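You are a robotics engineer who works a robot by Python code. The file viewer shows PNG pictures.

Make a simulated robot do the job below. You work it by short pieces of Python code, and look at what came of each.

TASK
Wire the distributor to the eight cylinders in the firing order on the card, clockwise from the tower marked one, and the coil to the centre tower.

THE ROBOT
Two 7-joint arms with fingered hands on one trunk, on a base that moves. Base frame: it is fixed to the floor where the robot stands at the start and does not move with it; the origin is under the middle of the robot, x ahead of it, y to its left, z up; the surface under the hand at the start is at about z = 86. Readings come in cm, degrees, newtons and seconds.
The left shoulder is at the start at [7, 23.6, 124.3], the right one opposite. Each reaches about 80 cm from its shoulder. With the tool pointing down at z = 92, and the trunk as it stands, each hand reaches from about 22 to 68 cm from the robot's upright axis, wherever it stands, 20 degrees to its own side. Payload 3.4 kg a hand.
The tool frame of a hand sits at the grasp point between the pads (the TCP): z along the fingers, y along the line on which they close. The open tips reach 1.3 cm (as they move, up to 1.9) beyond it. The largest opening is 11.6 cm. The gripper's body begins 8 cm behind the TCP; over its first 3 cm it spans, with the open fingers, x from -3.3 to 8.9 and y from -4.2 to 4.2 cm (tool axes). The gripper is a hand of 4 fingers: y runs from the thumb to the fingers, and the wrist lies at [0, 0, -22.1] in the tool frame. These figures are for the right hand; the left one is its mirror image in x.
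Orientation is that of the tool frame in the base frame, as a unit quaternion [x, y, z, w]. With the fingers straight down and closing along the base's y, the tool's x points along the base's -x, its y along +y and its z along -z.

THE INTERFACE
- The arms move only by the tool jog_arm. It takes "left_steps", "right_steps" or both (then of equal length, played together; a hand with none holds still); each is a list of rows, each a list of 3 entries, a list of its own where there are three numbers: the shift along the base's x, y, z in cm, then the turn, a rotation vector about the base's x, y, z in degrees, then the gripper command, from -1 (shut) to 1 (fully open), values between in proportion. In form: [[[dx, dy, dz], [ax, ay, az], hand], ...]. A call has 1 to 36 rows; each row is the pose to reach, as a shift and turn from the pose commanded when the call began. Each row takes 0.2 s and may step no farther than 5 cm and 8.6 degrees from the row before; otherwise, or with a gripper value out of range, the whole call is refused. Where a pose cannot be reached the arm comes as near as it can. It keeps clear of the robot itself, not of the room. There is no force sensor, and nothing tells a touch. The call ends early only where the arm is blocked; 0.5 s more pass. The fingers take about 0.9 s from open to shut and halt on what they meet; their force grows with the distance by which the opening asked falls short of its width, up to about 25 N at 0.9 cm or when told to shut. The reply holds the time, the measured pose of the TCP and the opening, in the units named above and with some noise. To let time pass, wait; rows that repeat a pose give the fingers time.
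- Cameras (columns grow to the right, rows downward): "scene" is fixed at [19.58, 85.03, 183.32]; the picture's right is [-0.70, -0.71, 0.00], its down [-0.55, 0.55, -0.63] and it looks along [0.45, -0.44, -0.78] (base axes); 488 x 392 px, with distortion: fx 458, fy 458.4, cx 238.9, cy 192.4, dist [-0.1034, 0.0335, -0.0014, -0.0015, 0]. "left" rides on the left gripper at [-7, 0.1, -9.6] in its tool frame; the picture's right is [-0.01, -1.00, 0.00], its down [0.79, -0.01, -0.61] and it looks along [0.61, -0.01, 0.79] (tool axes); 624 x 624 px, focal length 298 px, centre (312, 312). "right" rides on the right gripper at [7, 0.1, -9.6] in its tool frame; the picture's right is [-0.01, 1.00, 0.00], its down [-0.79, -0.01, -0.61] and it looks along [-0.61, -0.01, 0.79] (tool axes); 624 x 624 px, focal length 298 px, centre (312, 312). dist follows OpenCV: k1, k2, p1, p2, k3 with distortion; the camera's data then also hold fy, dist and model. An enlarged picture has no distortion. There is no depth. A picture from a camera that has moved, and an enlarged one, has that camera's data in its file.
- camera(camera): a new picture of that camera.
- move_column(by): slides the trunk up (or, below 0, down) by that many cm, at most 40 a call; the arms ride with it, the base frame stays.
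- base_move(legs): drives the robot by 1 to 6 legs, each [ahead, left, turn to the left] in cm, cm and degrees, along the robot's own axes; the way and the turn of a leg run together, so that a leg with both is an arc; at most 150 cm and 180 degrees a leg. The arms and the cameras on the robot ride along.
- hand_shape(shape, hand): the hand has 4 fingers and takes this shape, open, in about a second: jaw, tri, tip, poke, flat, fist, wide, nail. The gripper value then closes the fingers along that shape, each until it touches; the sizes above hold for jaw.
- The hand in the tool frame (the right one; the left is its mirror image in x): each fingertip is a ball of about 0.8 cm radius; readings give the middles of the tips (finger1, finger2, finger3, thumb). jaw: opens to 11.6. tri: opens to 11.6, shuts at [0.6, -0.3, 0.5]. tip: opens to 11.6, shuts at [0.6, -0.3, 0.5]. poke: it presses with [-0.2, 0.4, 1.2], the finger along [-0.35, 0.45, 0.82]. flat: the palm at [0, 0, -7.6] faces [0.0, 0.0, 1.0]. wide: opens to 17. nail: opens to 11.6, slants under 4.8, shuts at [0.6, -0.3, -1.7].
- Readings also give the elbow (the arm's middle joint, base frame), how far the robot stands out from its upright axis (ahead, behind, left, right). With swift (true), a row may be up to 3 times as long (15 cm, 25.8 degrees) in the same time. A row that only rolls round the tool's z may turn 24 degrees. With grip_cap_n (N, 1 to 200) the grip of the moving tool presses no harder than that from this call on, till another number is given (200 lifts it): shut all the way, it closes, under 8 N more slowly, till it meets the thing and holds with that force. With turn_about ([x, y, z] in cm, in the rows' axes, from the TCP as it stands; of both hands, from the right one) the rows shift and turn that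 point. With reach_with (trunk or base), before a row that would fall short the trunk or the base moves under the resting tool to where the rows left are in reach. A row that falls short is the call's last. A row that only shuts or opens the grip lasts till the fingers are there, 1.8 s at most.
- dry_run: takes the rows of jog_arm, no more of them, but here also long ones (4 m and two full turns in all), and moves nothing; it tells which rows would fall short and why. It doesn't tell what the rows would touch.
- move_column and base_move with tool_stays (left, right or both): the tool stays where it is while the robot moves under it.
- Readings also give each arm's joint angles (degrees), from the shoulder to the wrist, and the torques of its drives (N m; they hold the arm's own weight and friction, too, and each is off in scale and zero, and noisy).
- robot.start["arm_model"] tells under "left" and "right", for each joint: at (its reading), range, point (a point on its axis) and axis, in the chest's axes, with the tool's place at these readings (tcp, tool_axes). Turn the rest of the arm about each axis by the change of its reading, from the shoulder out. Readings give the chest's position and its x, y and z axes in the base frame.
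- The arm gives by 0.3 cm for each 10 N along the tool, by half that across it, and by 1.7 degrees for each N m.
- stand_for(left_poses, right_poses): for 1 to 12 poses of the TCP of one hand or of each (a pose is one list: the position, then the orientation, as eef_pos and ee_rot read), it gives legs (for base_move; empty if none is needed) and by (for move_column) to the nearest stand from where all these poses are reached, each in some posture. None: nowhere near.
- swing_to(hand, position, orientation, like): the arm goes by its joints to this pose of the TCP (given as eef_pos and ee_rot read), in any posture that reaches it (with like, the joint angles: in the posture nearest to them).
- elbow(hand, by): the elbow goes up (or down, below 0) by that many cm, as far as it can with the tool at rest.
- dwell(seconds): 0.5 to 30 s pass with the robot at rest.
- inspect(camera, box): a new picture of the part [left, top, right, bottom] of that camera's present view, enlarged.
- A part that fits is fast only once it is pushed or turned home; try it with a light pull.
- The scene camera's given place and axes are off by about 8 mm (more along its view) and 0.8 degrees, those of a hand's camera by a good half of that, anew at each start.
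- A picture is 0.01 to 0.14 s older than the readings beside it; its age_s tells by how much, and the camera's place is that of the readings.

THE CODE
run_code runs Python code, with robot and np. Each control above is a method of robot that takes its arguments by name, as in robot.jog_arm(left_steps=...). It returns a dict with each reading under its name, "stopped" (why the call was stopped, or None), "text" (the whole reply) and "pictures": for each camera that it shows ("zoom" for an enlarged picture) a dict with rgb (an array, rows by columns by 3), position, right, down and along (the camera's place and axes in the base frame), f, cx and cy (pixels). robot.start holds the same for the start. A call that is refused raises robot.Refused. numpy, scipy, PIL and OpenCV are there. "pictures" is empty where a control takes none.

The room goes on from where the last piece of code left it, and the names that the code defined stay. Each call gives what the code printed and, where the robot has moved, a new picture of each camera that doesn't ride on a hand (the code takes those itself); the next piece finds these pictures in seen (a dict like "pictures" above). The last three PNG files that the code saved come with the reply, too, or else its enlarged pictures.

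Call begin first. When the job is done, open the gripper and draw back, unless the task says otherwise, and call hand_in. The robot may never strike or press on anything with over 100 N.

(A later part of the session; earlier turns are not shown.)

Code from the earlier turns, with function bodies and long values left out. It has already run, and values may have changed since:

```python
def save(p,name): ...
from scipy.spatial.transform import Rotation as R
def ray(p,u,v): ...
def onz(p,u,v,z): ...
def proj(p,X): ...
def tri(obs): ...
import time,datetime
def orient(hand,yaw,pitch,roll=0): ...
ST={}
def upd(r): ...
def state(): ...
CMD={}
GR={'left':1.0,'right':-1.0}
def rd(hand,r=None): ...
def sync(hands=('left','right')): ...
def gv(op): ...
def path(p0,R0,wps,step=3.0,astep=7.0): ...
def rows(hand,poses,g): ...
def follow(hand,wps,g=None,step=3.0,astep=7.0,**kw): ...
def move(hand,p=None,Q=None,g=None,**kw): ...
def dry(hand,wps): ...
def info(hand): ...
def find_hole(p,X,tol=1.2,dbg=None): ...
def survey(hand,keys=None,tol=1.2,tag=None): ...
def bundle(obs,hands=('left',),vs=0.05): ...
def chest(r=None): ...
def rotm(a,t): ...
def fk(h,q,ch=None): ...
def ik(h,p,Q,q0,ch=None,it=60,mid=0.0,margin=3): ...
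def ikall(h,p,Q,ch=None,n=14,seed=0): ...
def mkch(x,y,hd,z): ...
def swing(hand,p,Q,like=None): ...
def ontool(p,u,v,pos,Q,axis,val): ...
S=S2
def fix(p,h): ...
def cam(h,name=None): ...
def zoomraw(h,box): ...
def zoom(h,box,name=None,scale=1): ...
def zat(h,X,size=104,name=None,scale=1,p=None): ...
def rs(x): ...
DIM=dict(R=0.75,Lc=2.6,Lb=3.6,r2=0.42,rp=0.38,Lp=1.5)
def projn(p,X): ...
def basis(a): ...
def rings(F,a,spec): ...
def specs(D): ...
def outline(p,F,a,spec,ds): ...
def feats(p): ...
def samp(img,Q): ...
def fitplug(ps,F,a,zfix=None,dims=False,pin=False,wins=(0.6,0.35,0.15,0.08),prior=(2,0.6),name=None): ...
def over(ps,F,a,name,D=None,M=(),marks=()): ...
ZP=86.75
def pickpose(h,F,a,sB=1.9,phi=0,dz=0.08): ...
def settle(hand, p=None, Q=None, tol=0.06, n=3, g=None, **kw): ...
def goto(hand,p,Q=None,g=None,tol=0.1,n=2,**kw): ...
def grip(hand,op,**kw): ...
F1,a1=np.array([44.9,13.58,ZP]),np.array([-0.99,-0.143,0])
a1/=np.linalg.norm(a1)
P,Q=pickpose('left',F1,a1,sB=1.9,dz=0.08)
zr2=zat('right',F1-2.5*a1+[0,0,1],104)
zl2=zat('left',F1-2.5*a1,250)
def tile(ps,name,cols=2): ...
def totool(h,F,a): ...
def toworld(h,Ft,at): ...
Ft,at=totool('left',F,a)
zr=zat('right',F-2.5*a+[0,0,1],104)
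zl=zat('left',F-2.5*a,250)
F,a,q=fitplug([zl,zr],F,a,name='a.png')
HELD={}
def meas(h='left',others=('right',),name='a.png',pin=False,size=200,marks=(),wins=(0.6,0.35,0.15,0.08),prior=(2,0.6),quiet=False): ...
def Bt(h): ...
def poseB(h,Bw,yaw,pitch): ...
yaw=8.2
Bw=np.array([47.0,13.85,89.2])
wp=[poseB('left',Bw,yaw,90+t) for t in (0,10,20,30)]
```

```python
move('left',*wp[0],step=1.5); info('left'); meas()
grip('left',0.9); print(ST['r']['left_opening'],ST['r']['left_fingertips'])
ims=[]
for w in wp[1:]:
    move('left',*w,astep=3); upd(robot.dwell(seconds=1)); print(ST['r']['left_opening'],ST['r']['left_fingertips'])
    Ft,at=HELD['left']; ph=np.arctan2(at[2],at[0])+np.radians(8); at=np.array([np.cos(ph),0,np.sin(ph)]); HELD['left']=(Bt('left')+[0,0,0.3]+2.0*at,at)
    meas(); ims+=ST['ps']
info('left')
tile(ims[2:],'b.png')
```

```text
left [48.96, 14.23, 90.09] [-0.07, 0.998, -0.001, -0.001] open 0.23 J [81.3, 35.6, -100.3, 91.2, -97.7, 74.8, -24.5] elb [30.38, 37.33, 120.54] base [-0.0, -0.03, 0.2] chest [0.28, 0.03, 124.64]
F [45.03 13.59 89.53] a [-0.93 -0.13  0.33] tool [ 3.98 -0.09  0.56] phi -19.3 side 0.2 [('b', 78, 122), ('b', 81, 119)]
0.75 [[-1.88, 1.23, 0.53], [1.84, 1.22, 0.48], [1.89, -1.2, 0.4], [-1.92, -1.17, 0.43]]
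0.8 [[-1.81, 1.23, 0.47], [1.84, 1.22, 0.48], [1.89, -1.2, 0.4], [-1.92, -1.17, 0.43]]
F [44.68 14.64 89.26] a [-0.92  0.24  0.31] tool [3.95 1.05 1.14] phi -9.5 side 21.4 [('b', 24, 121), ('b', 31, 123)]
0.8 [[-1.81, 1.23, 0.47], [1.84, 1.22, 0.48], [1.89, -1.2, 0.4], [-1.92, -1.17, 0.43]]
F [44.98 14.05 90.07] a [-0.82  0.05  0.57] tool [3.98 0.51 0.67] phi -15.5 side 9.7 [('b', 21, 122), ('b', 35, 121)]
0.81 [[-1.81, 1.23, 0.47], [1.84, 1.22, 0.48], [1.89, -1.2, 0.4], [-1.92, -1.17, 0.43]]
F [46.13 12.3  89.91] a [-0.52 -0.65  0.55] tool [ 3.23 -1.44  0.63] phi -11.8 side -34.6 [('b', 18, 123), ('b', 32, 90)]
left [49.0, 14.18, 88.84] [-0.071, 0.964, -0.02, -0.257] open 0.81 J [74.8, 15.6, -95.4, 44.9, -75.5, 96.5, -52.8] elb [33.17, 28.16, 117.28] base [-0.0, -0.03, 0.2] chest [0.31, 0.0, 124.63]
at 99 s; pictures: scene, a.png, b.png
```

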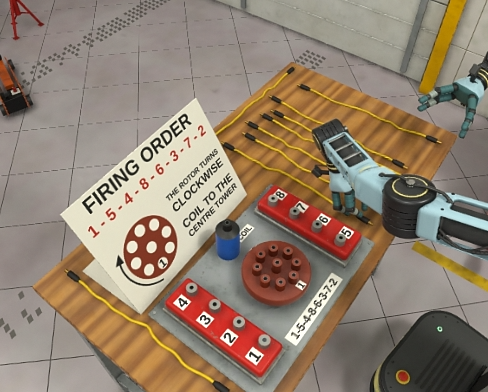

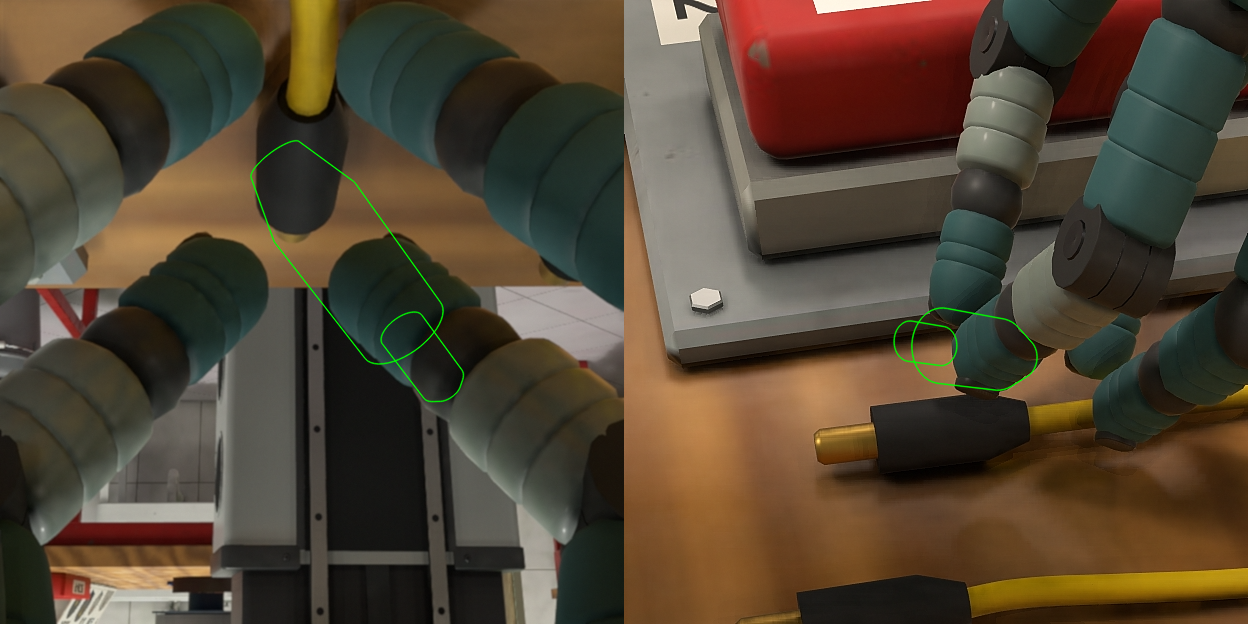

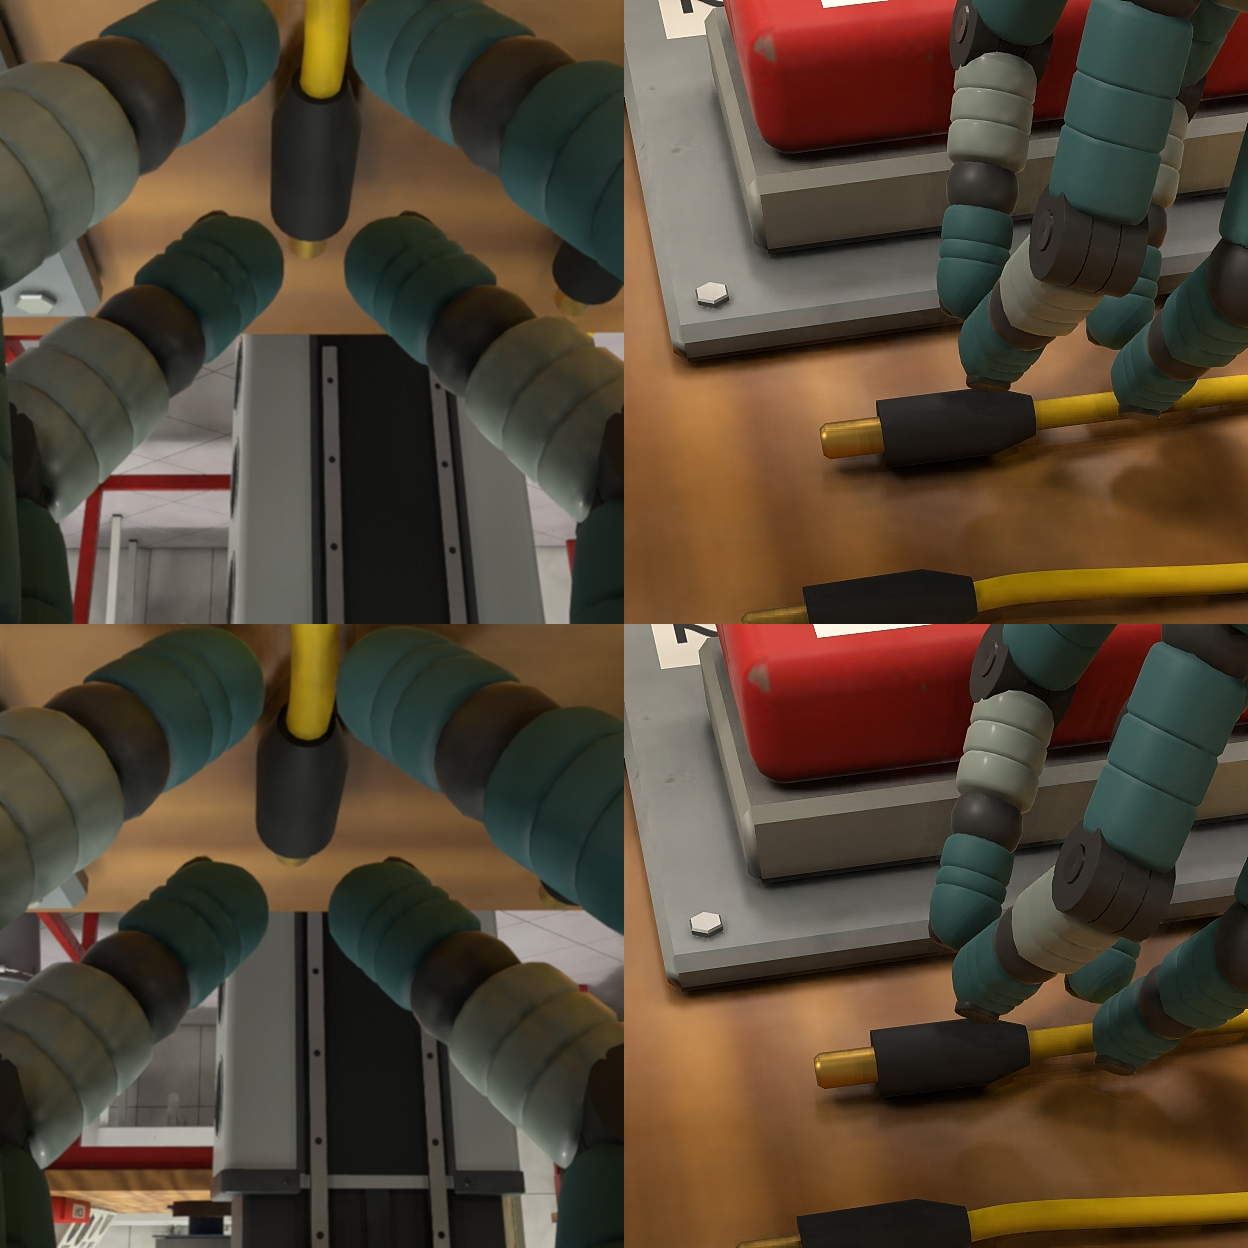

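```python
grip('left',3.0)
P,Q=pickpose('left',F1,a1)
move('left',P+[0,0,4],Q,astep=5); info('left')
zl=zat('left',F1-1.5*a1,150)
F1,a1,q=fitplug([zl],F1,a1,zfix=ZP,wins=(0.9,0.5,0.3,0.15,0.08)); print(F1,a1,q)
P,Q=pickpose('left',F1,a1,sB=1.9,dz=0.05)
goto('left',P+[0,0,1.0],Q,tol=0.05)
pm=rd('left')[0]; CMD['left']=(pm,Q)
move('left',P,Q,step=0.5); info('left'); print(P)
grip('left',0.9); print(ST['r']['left_opening'],ST['r']['left_fingertips'])
HELD['left']=totool('left',F1,a1); meas()
yaw=np.degrees(np.arctan2(-a1[1],-a1[0])); B0=P+Q.apply(Bt('left'))
follow('left',[poseB('left',B0+[0,0,0.5],yaw,90)]+[poseB('left',B0+[0,0,0.5+3.8*np.sin(np.radians(t))],yaw,90+t) for t in (10,20,30)],step=0.5,astep=4)
print(ST['r']['left_opening'],ST['r']['left_fingertips'])
def setphi(h,ph,off=0.15,sB=1.95):
    s=1 if h=='left' else -1; at=np.array([s*np.cos(np.radians(ph)),0,np.sin(np.radians(ph))]); HELD[h]=(Bt(h)+[0,0,off]+sB*at,at)
setphi('left',12); meas(wins=(0.8,0.5,0.3,0.15,0.08),prior=(0.5,0.4))
```

```text
left [48.67, 14.16, 91.7] [-0.071, 0.997, -0.001, 0.0] open 2.91 J [82.4, 36.7, -99.2, 93.5, -97.1, 76.5, -23.7] elb [30.33, 37.76, 120.93] base [-0.0, -0.03, 0.2] chest [0.26, 0.04, 124.63]
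[44.68 13.52 86.75] [-0.99 -0.11  0.  ] [('b', 109, 120)]
left [48.54, 14.01, 87.34] [-0.055, 0.998, 0.0, 0.002] open 2.97 J [78.3, 34.8, -101.1, 90.2, -100.3, 72.2, -25.7] elb [30.85, 36.83, 119.44] base [-0.0, -0.03, 0.2] chest [0.23, 0.04, 124.64]
[48.45 13.94 87.3 ]
1.23 [[-1.95, 1.21, 0.43], [1.87, 1.43, 0.43], [1.85, -1.24, 0.37], [-1.9, -1.32, 0.42]]
F [44.55 13.45 86.78] a [-0.99 -0.1   0.01] tool [ 3.99 -0.14  0.55] phi -0.3 side 0.4 [('b', 70, 116), ('b', 52, 121)]
0.95 [[-1.88, 0.97, 0.44], [1.84, 1.34, 0.56], [1.86, -1.3, 0.55], [-1.92, -1.26, 0.43]]
F [44.68 13.6  89.88] a [-0.83 -0.07  0.55] tool [3.98 0.01 0.83] phi -3.4 side 1.1 [('b', 63, 118), ('b', 59, 119)]
at 110 s; pictures: scene, a.png
```

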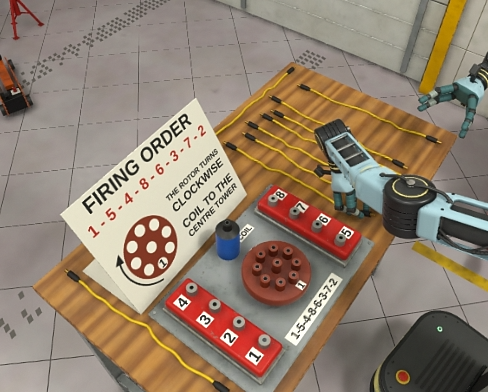

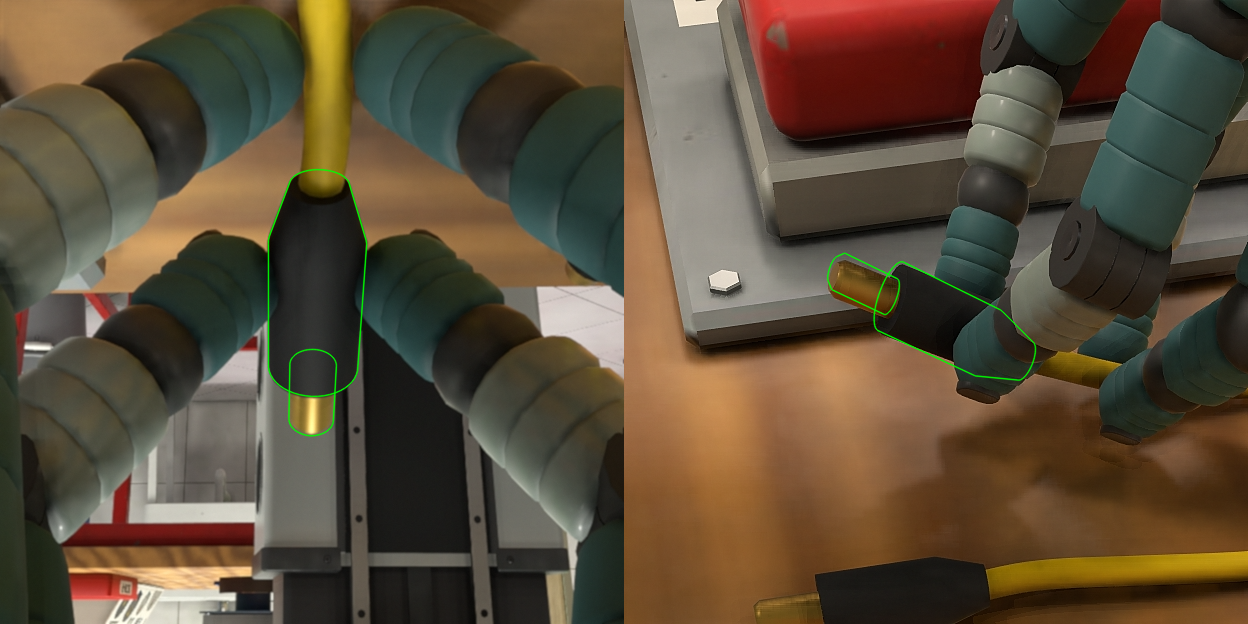

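```python
for i in range(2):
    upd(robot.dwell(seconds=4)); print(ST['r']['left_opening'],ST['r']['left_fingertips']); meas(prior=(0.5,0.4))
tile([zat('right',[52,14,89],170),zat('left',[50,14,88],400)],'b.png')
```

```text
0.81 [[-1.91, 1.23, 0.47], [1.87, 1.34, 0.46], [1.86, -1.3, 0.55], [-1.83, -1.23, 0.47]]
F [44.6  13.55 89.52] a [-0.88 -0.09  0.47] tool [ 3.88 -0.04  1.16] phi 1.7 side 0.4 [('b', 41, 116), ('b', 50, 119)]
0.81 [[-1.91, 1.23, 0.47], [1.87, 1.34, 0.46], [1.86, -1.3, 0.55], [-1.83, -1.23, 0.47]]
F [44.59 13.56 89.52] a [-0.89 -0.06  0.46] tool [ 3.89 -0.03  1.17] phi 2.6 side 2.0 [('b', 39, 115), ('b', 54, 119)]
at 119 s; pictures: scene, a.png, b.png
```

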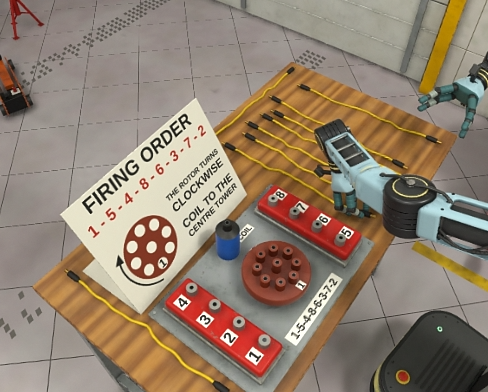

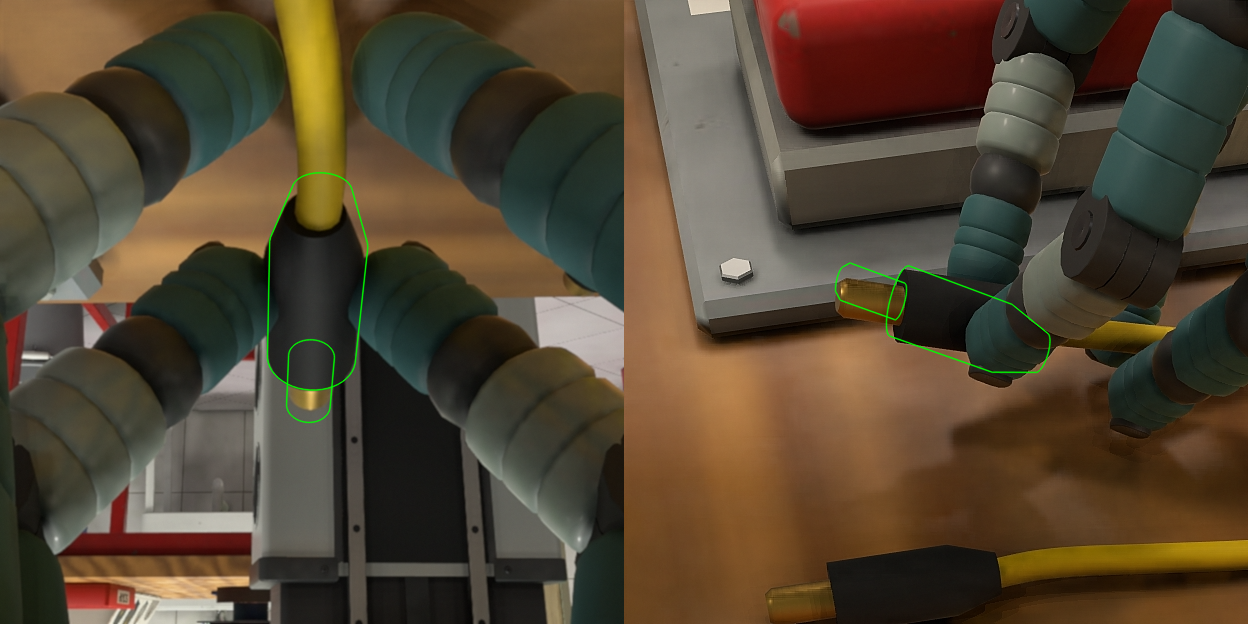

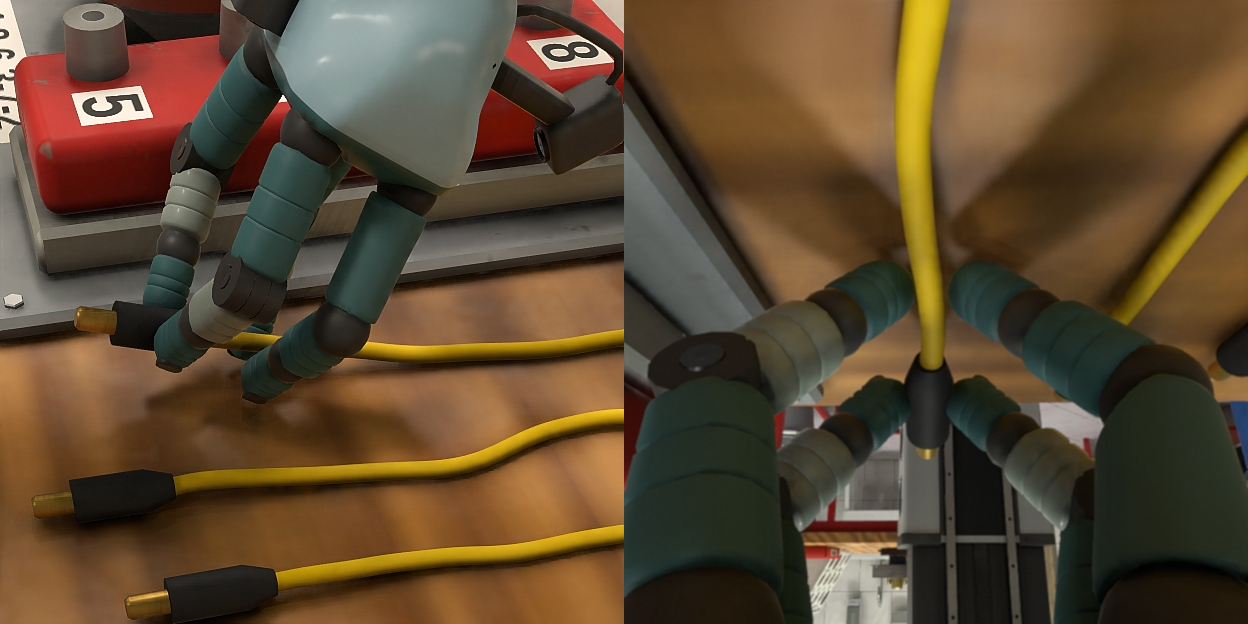

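```python
def meas(h='left',others=('right',),name='a.png',pin=False,size=200,marks=(),multi=None,quiet=False,prior=(0.5,0.4)):
    F,a=toworld(h,*HELD[h])
    ps=[zat(h,F-1.0*a,size)]+[zat(o,F-1.0*a,104 if o!='scene' else 82) for o in others]
    inits=[HELD[h]]
    for ph in (multi or []):
        setphi(h,ph); inits.append(HELD[h])
    best=None
    for ini in inits:
        F,a,q=fitplug(ps,*toworld(h,*ini),pin=pin,prior=prior,wins=(0.5,0.3,0.15,0.08))
        s=sum(x[1] for x in q)
        if best is None or s>best[0]: best=(s,F,a,q)
    s,F,a,q=best
    HELD[h]=totool(h,F,a); Ft,at=HELD[h]
    if name: over(ps,F,a,name,marks=marks)
    if not quiet: print('F',F,'a',a,'tool',Ft,'phi %.1f side %.1f'%(np.degrees(np.arctan2(at[2],abs(at[0]))),np.degrees(np.arcsin(at[1]))),q)
    ST['ps']=ps
    return F,a
grip('left',0); upd(robot.dwell(seconds=1)); print(ST['r']['left_opening'],ST['r']['left_fingertips'])
meas(multi=[10,20,30])
p0=CMD['left'][0]
follow('left',[poseB('left',B0+[1,0,8],yaw,110),poseB('left',B0+[4,0,15],yaw,80)],step=1.5,astep=4); info('left')
meas(multi=[10,20,30],name='b.png')
tile([zat('right',[60,15,96],330),zat('scene',[65,15,92],170)],'c.png')
```

```text
0.0 [[-1.92, 0.6, 0.52], [1.9, 1.17, 0.49], [1.85, -1.03, 0.43], [-1.76, -0.4, 0.37]]
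F [44.55 13.56 89.34] a [-0.94 -0.11  0.32] tool [ 3.83 -0.03  1.34] phi 11.2 side -0.5 [('b', 48, 109), ('b', 57, 120)]
left [52.47, 13.76, 102.68] [-0.056, 0.995, 0.005, 0.083] open 0.0 J [94.0, 37.7, -95.4, 97.0, -96.1, 82.7, -23.6] elb [30.34, 37.75, 126.18] base [-0.0, -0.03, 0.2] chest [0.32, -0.09, 124.92]
F [ 49.    13.59 100.59] a [-0.9  -0.1  -0.42] tool [3.76 0.22 1.48] phi 15.4 side -0.1 [('b', 55, 104), ('b', 110, 136)]
at 124 s; pictures: scene, a.png, b.png, c.png
```

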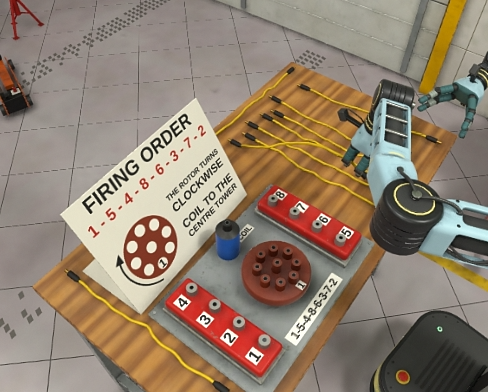

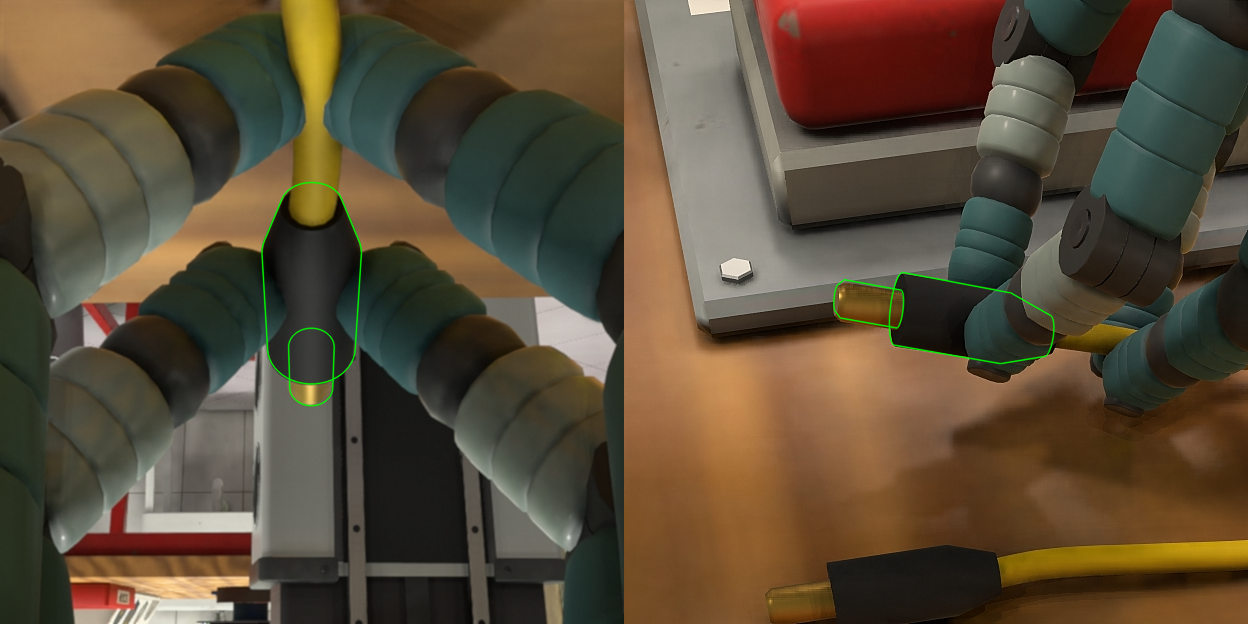

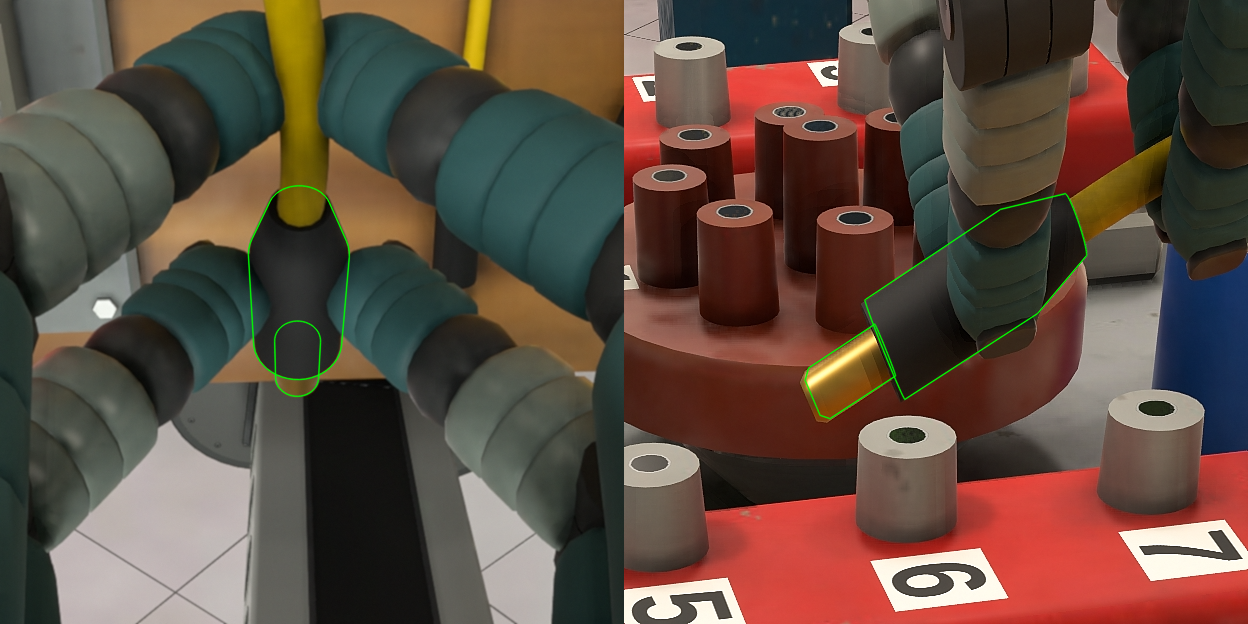

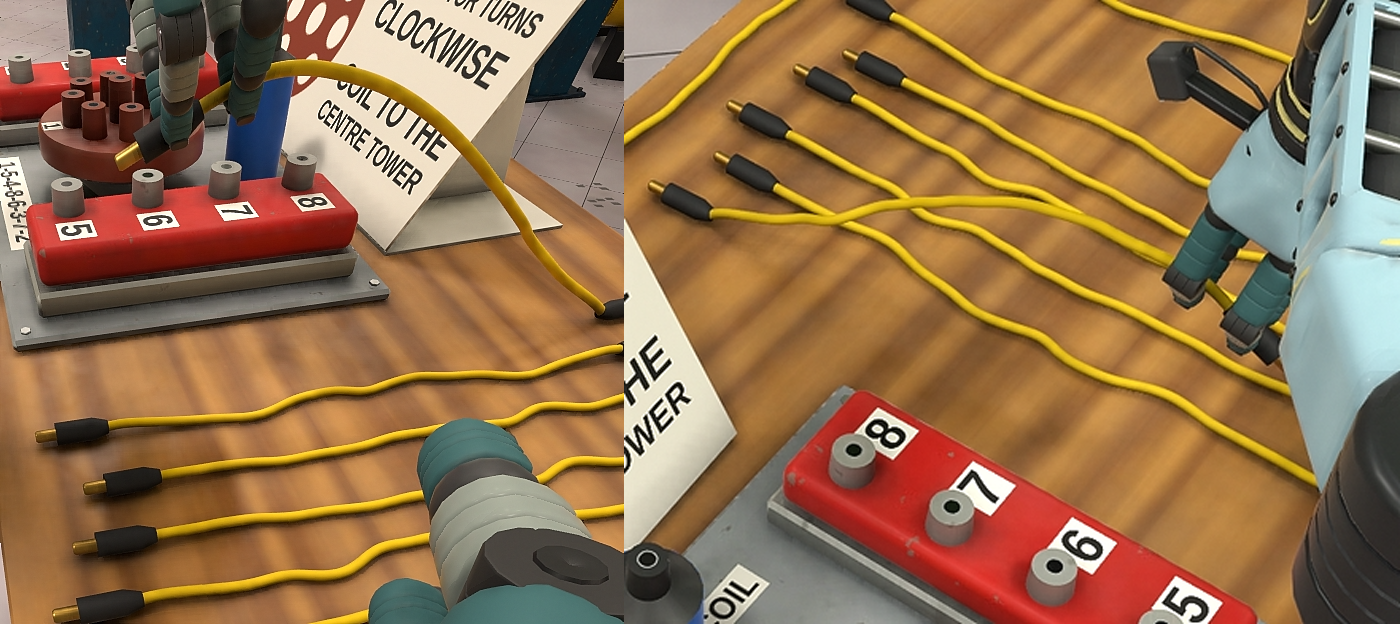

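```python
def plugpose(h,Fw,yaw,aw=(0,0,-1)):
    # hand pose that puts the held plug's face at Fw with its axis along aw; hand heading yaw
    Ft,at=HELD[h]; ph=np.degrees(np.arctan2(at[2],abs(at[0])))
    Q=orient(h,yaw,ph); v=Q.apply(at); aw=np.array(aw,float); aw/=np.linalg.norm(aw)
    c=np.cross(v,aw); s=np.linalg.norm(c)
    if s>1e-9: Q=R.from_rotvec(c/s*np.arctan2(s,v@aw))*Q
    return np.array(Fw,float)-Q.apply(Ft),Q
wp=[poseB('left',[53,20,104],0,50),plugpose('left',[54,28,102],0),plugpose('left',S['T5']+[0,0,6],0),plugpose('left',S['T5'],0)]
print(dry('left',wp))
for w in wp: print([(int(o[0]),o[1].round().astype(int).tolist(),o[2].round().astype(int).tolist()) for o in ikall('left',*w,n=10)[:3]])
```

```text
left hand would fall short: row 2, 3 (row 2: joint 5 at its end (1 is at the shoulder); short by 3.0 cm and 14.0 degrees; another posture of the arm reaches the last pose; with reach_with the robot looks for a place from which the rows are in reach)
left fingertips at the last pose, as now bent (base frame): [[54.9, 44.4, 100.5], [53.9, 45.0, 96.8], [53.9, 42.5, 96.8], [54.8, 43.1, 100.4]]
[(22, [82, 59, -86, 122, -131, 72, -22], [23, 46, 123]), (13, [23, 12, -13, 122, 8, -102, 108], [20, 29, 101])]
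[(11, [-10, 13, 5, 132, 8, -48, 96], [5, 30, 98]), (3, [75, 80, -103, 132, -15, -54, -168], [14, 50, 122])]
[(28, [-15, 30, 26, 116, -132, 37, -101], [4, 38, 102]), (28, [-18, 112, -24, 116, -48, -37, -117], [12, 49, 133]), (28, [-13, 28, 27, 116, 48, -39, 76], [4, 38, 102])]
[(35, [7, 90, -45, 109, -53, -29, -131], [9, 51, 123]), (35, [-5, 90, -33, 109, 127, 29, 49], [9, 51, 123]), (35, [-17, 29, 21, 109, -128, 27, -109], [3, 38, 102])]
at 124 s; pictures: scene
```

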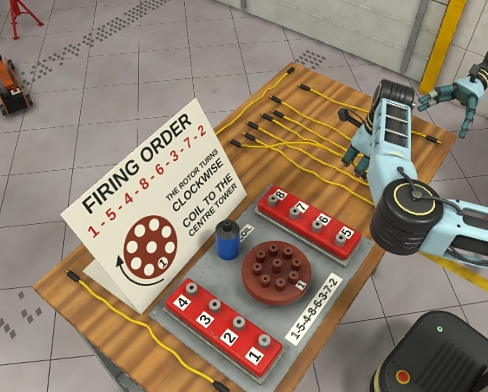

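```python
def dry(hand,wps,step=8,astep=15):
    p0,R0=CMD[hand]
    ps=path(p0,R0,wps,step,astep)
    while len(ps)>36: step*=1.3; astep*=1.3; ps=path(p0,R0,wps,step,astep)
    return robot.dry_run(**{hand+'_steps':rows(hand,ps,GR[hand])})['text'].split('\n')[0]
for y in [-15,-30,-45]:
    for yf in [-15,0]:
        wp=[poseB('left',[54,22,104],y,55),plugpose('left',[54,34,102],y),plugpose('left',S['T5']+[0,0,6],yf),plugpose('left',S['T5'],yf)]
        t=time.time(); print(y,yf,dry('left',wp),time.time()-t)
```

```text
-15 -15 every row is in reach 0.23347234725952148
-15 0 every row is in reach 0.2404778003692627
-30 -15 every row is in reach 0.19017624855041504
-30 0 every row is in reach 0.25909423828125
-45 -15 every row is in reach 0.2576158046722412
-45 0 every row is in reach 0.32501649856567383
at 124 s; pictures: scene
```

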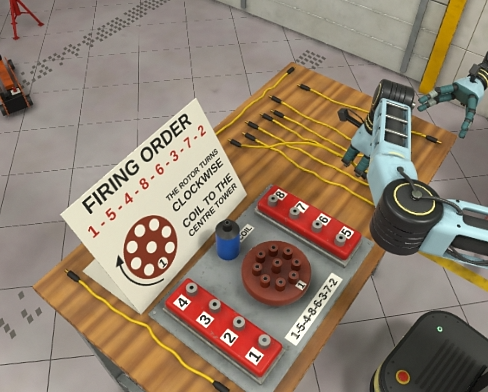

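```python
follow('left',[poseB('left',[54,22,104],-25,55),plugpose('left',[54,32,101],-25)],step=1.5,astep=4); info('left')
meas(multi=[10,20])
tile([zat('right',[60,25,98],260),zat('scene',[62,28,98],200)],'b.png')
```

```text
left [53.6, 32.09, 105.06] [0.175, 0.777, -0.131, 0.59] open 0.0 J [-44.6, 82.0, 21.5, 117.1, -106.3, -2.3, -90.2] elb [7.22, 50.75, 121.08] base [-0.0, -0.03, 0.2] chest [0.27, 0.04, 124.88]
F [ 54.33  31.59 101.12] a [ 0.12 -0.06 -0.99] tool [ 3.56 -0.16  1.9 ] phi 23.4 side -0.2 [('b', 43, 97), ('b', 68, 165)]
at 130 s; pictures: scene, a.png, b.png
```

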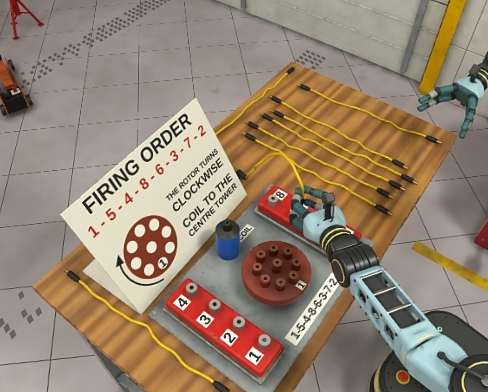

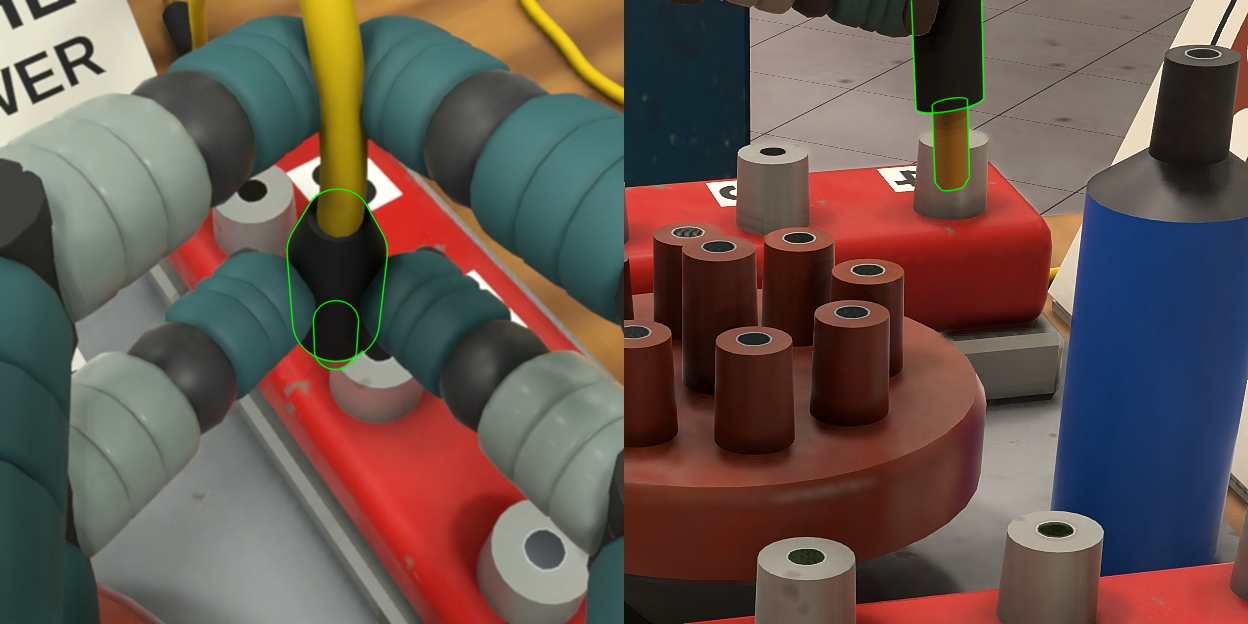

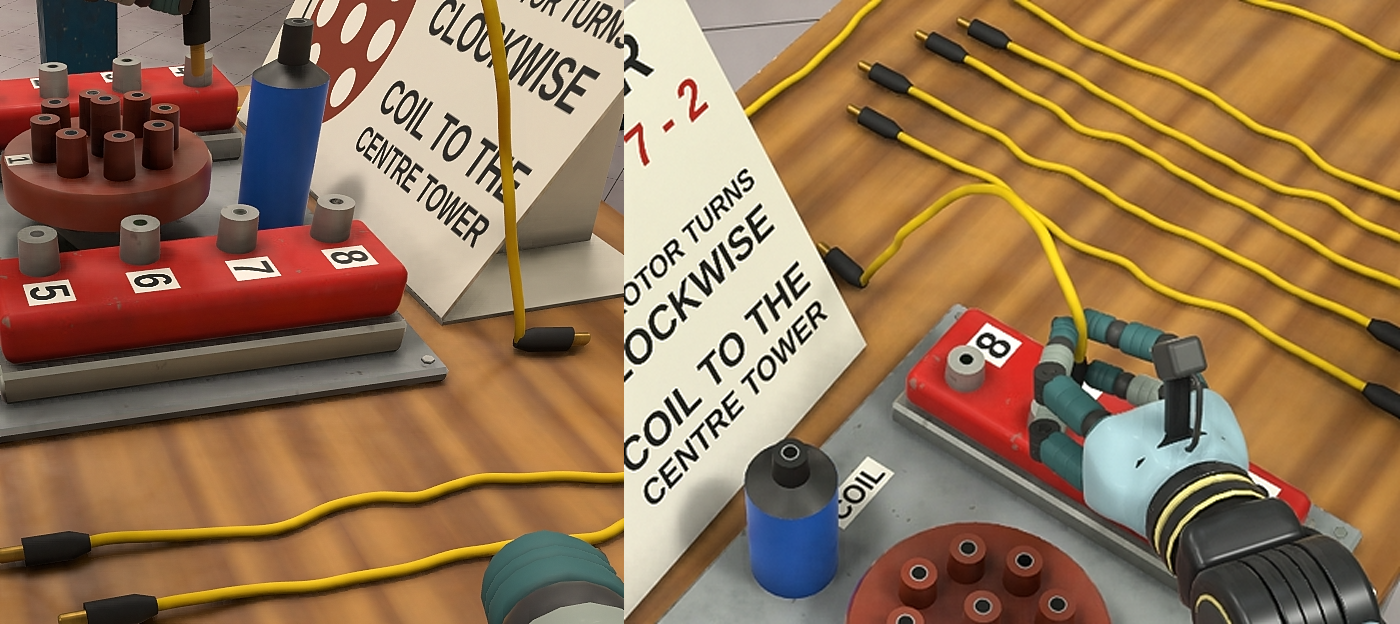

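```python
print(dry('right',[([50,10,104],orient('right',80,12))]))
move('right',[50,10,104],orient('right',80,12)); info('right')
meas(multi=[20,30])
tgt=S['T5']
follow('left',[plugpose('left',tgt+[0,-3,6],-15),plugpose('left',tgt+[0,0,2.6],-10)],step=1.5,astep=4); info('left')
F,a=meas(multi=[20,30],marks=[tgt]); print('tip err',F+a*DIM['Lp']-tgt)
tile([zat('right',[60,35,98],300),zat('scene',[62,35,98],200)],'b.png')
```

```text
every row is in reach
right [50.06, 10.02, 103.97] [0.596, 0.499, 0.481, -0.405] open 11.61 J [45.9, 28.6, -62.0, 93.1, -69.4, 31.1, -150.0] elb [25.71, -34.42, 108.08] base [-0.0, -0.03, 0.2] chest [0.33, 0.12, 124.76]
F [ 54.24  31.7  101.  ] a [ 0.11 -0.12 -0.99] tool [3.55 0.02 1.95] phi 24.3 side -3.8 [('b', 38, 95), ('b', 100, 140)]
left [53.94, 43.74, 101.47] [0.091, 0.836, -0.021, 0.541] open 0.0 J [-37.8, 70.2, 22.9, 109.8, -121.6, 14.9, -82.1] elb [4.37, 49.61, 116.56] base [-0.0, -0.03, 0.2] chest [0.32, 0.13, 124.78]
F [54.22 43.88 97.37] a [-0.01  0.02 -1.  ] tool [ 3.63 -0.07  1.93] phi 23.7 side -2.4 [('b', 37, 96), ('b', 88, 138)]
tip err [-0.04 -0.05  1.21]
at 136 s; pictures: scene, a.png, b.png
```

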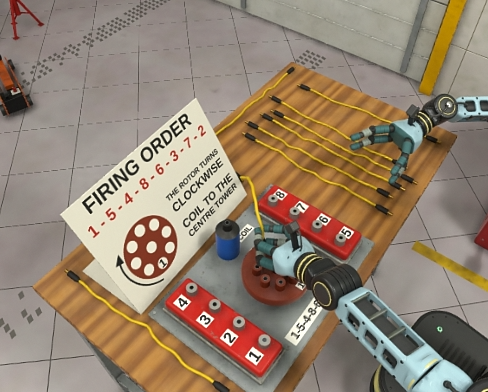

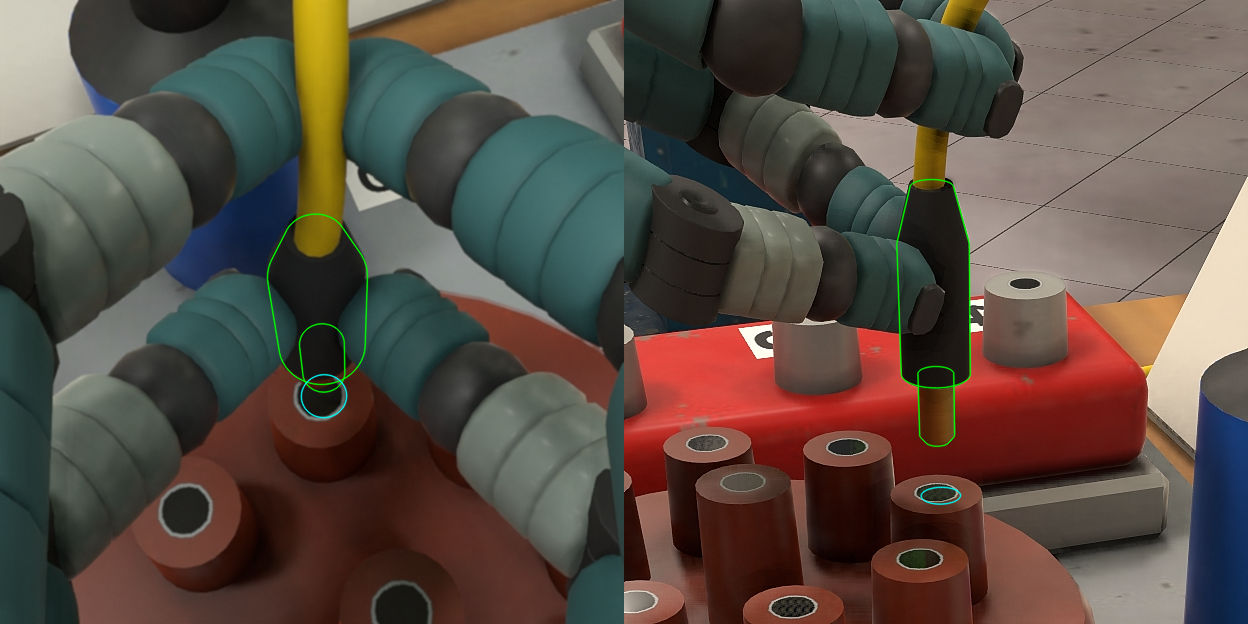

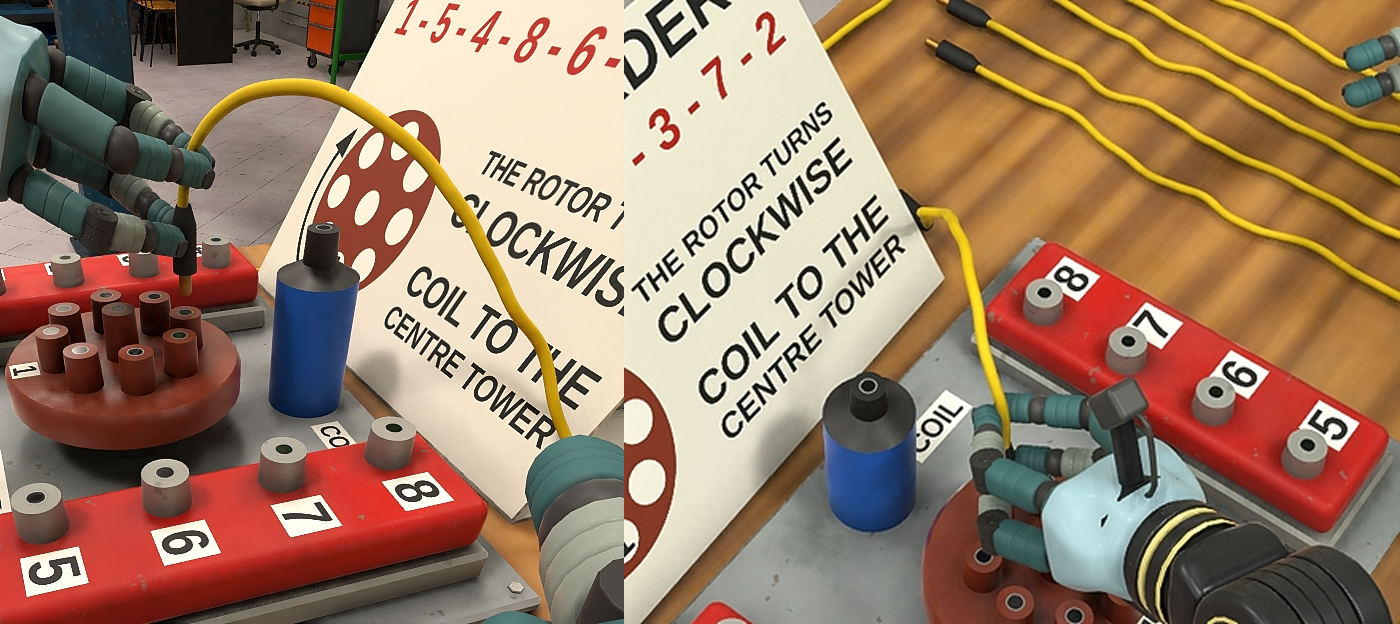

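```python
USED=set()
def align(p,near=None,tol=0.35):
    ds=[]
    for k in S:
        if k in USED: continue
        if (S[k]-p['position'])@p['along']<3: continue
        c=proj(p,S[k]); Hh,W=p['rgb'].shape[:2]
        if not(20<c[0]<W-20 and 20<c[1]<Hh-20): continue
        if near is not None and np.linalg.norm(S[k]-near)>14: continue
        b=find_hole(p,S[k],tol)
        if b is not None and 0.75<b[2]<1.3: ds.append((b[1]-c)*((S[k]-p['position'])@p['along'])/p['f'])
    if ds:
        d=np.median(ds,0); p['position']=p['position']-d[0]*p['right']-d[1]*p['down']; p['shift']=(len(ds),d.round(2).tolist())
    else: p['shift']=None
    return p
def meas(h='left',others=('right',),name='a.png',pin=False,size=200,marks=(),multi=None,quiet=False,prior=(0.5,0.4),al=True):
    F,a=toworld(h,*HELD[h])
    ps=[zat(h,F-0.5*a,size)]+[zat(o,F-0.5*a,104 if o!='scene' else 82) for o in others]
    if al: ps=[align(p,F) for p in ps]
    inits=[HELD[h]]
    for ph in (multi or []):
        setphi(h,ph,off=0.4); inits.append(HELD[h])
    best=None
    for ini in inits:
        F,a,q=fitplug(ps,*toworld(h,*ini),pin=pin,prior=prior,wins=(0.5,0.3,0.15,0.08))
        s=sum(x[1] for x in q)
        if best is None or s>best[0]: best=(s,F,a,q)
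    s,F,a,q=best
    HELD[h]=totool(h,F,a); Ft,at=HELD[h]
    if name: over(ps,F,a,name,marks=marks)
    if not quiet: print('F',F,'a',a,'tool',Ft,'phi %.1f side %.1f'%(np.degrees(np.arctan2(at[2],abs(at[0]))),np.degrees(np.arcsin(at[1]))),q,[p.get('shift') for p in ps])
    ST['ps']=ps; ST['F']=(F,a)
    return F,a
def correct(h,F,a,Fw,rot=1.0,**kw):
    p,Q=CMD[h]; c=np.cross(a,[0,0,-1]); s=np.linalg.norm(c)
    dR=R.from_rotvec(rot*c/max(s,1e-9)*np.arcsin(s))
    T=F+a*DIM['Lp']; Tw=np.array(Fw)-[0,0,DIM['Lp']]
    return move(h,Tw+dR.apply(p-T),dR*Q,**kw)
def rel(h,d,**kw): return move(h,CMD[h][0]+np.array(d,float),**kw)
F,a=meas(marks=[tgt]); correct('left',F,a,tgt+[0,0,1.8],step=0.5)
F,a=meas(marks=[tgt]); print('tip err',F+a*DIM['Lp']-tgt)
correct('left',F,a,tgt+[0,0,1.7],rot=0)
rel('left',[0,0,-1.0],step=0.25); info('left'); print(ST['r']['left_joint torques'],CMD['left'][0])
F,a=meas(marks=[tgt],name='b.png'); print('face err',F-tgt)
```

```text
F [54.33 43.89 97.31] a [-0.01  0.07 -1.  ] tool [ 3.64 -0.05  2.05] phi 23.4 side 0.1 [('b', 41, 96), ('b', 89, 138)] [(2, [-0.08, 0.01]), (6, [-0.11, -0.07])]
F [54.31 43.98 96.56] a [ 0.01 -0.   -1.  ] tool [3.53 0.07 2.01] phi 23.5 side -0.1 [('b', 41, 96), ('b', 94, 137)] [(1, [0.0, -0.01]), (4, [-0.11, -0.07])]
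tip err [0.07 0.01 0.4 ]
left [53.7, 43.97, 99.74] [0.073, 0.831, -0.047, 0.549] open 0.0 J [-40.6, 73.6, 20.4, 106.5, -114.5, 6.7, -84.1] elb [4.45, 50.17, 117.75] base [-0.0, -0.03, 0.2] chest [0.31, 0.05, 124.73]
[2.9, 6.63, 3.43, 0.68, -0.05, 0.07, 0.01] [53.7  44.07 99.54]
F [54.19 43.96 95.73] a [ 0.03 -0.   -1.  ] tool [3.5  0.07 2.02] phi 24.8 side -0.1 [('b', 37, 95), ('b', 93, 136)] [(1, [0.12, -0.03]), (5, [-0.11, -0.08])]
face err [-0.06 -0.01  0.96]
at 139 s; pictures: scene, a.png, b.png
```

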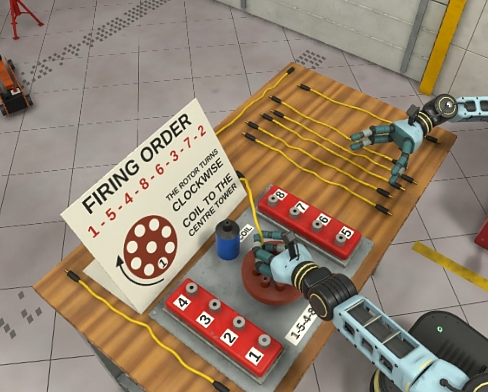

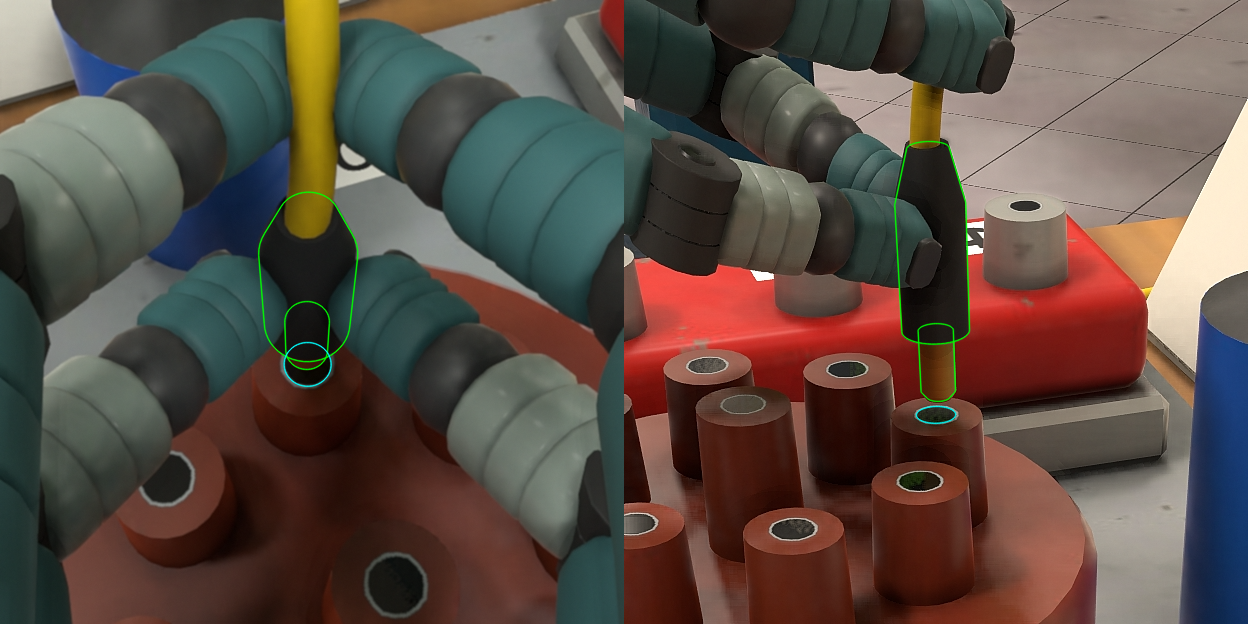

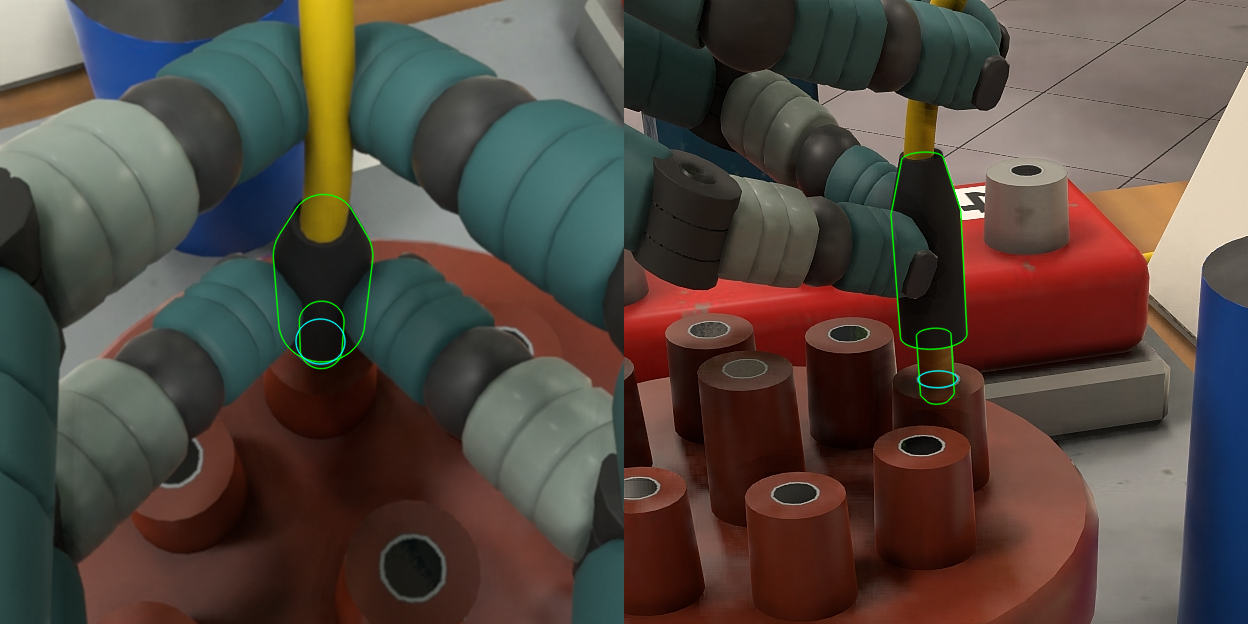

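```python
ims=[]
for d in [0.5,0.5]:
    rel('left',[0.02,0,-d],step=0.25); print(ST['r']['left_eef_pos'],CMD['left'][0],ST['r']['left_joint torques'],ST['r']['left_fingertips'])
    F,a=meas(marks=[tgt]); print('face err',F-tgt); ims+=ST['ps']
tile(ims,'b.png')
```

```text
[53.91, 43.98, 99.35] [53.72 44.07 99.04] [1.03, 7.35, 2.85, 0.6, 0.07, 0.56, -0.03] [[-1.91, 0.72, 0.58], [1.91, 1.14, 0.53], [1.94, -0.99, 0.56], [-1.89, -0.57, 0.58]]
F [54.22 43.95 95.36] a [ 0.02 -0.   -1.  ] tool [3.55 0.01 1.85] phi 24.1 side -0.2 [('b', 31, 96), ('b', 90, 135)] [(1, [0.14, -0.02]), (4, [-0.12, -0.07])]
face err [-0.03 -0.02  0.59]
[53.75, 43.97, 99.13] [53.74 44.07 98.54] [-0.68, 6.43, 0.12, -0.24, 0.1, 1.67, 0.03] [[-1.91, 0.72, 0.58], [1.89, 1.09, 0.45], [1.94, -0.99, 0.56], [-1.89, -0.57, 0.58]]
F [54.22 43.89 95.24] a [ 0.02 -0.   -1.  ] tool [ 3.4  -0.02  1.95] phi 23.9 side -0.4 [('b', 33, 96), ('b', 89, 135)] [None, (4, [0.06, -0.09])]
face err [-0.03 -0.08  0.48]
at 142 s; pictures: scene, a.png, b.png
```

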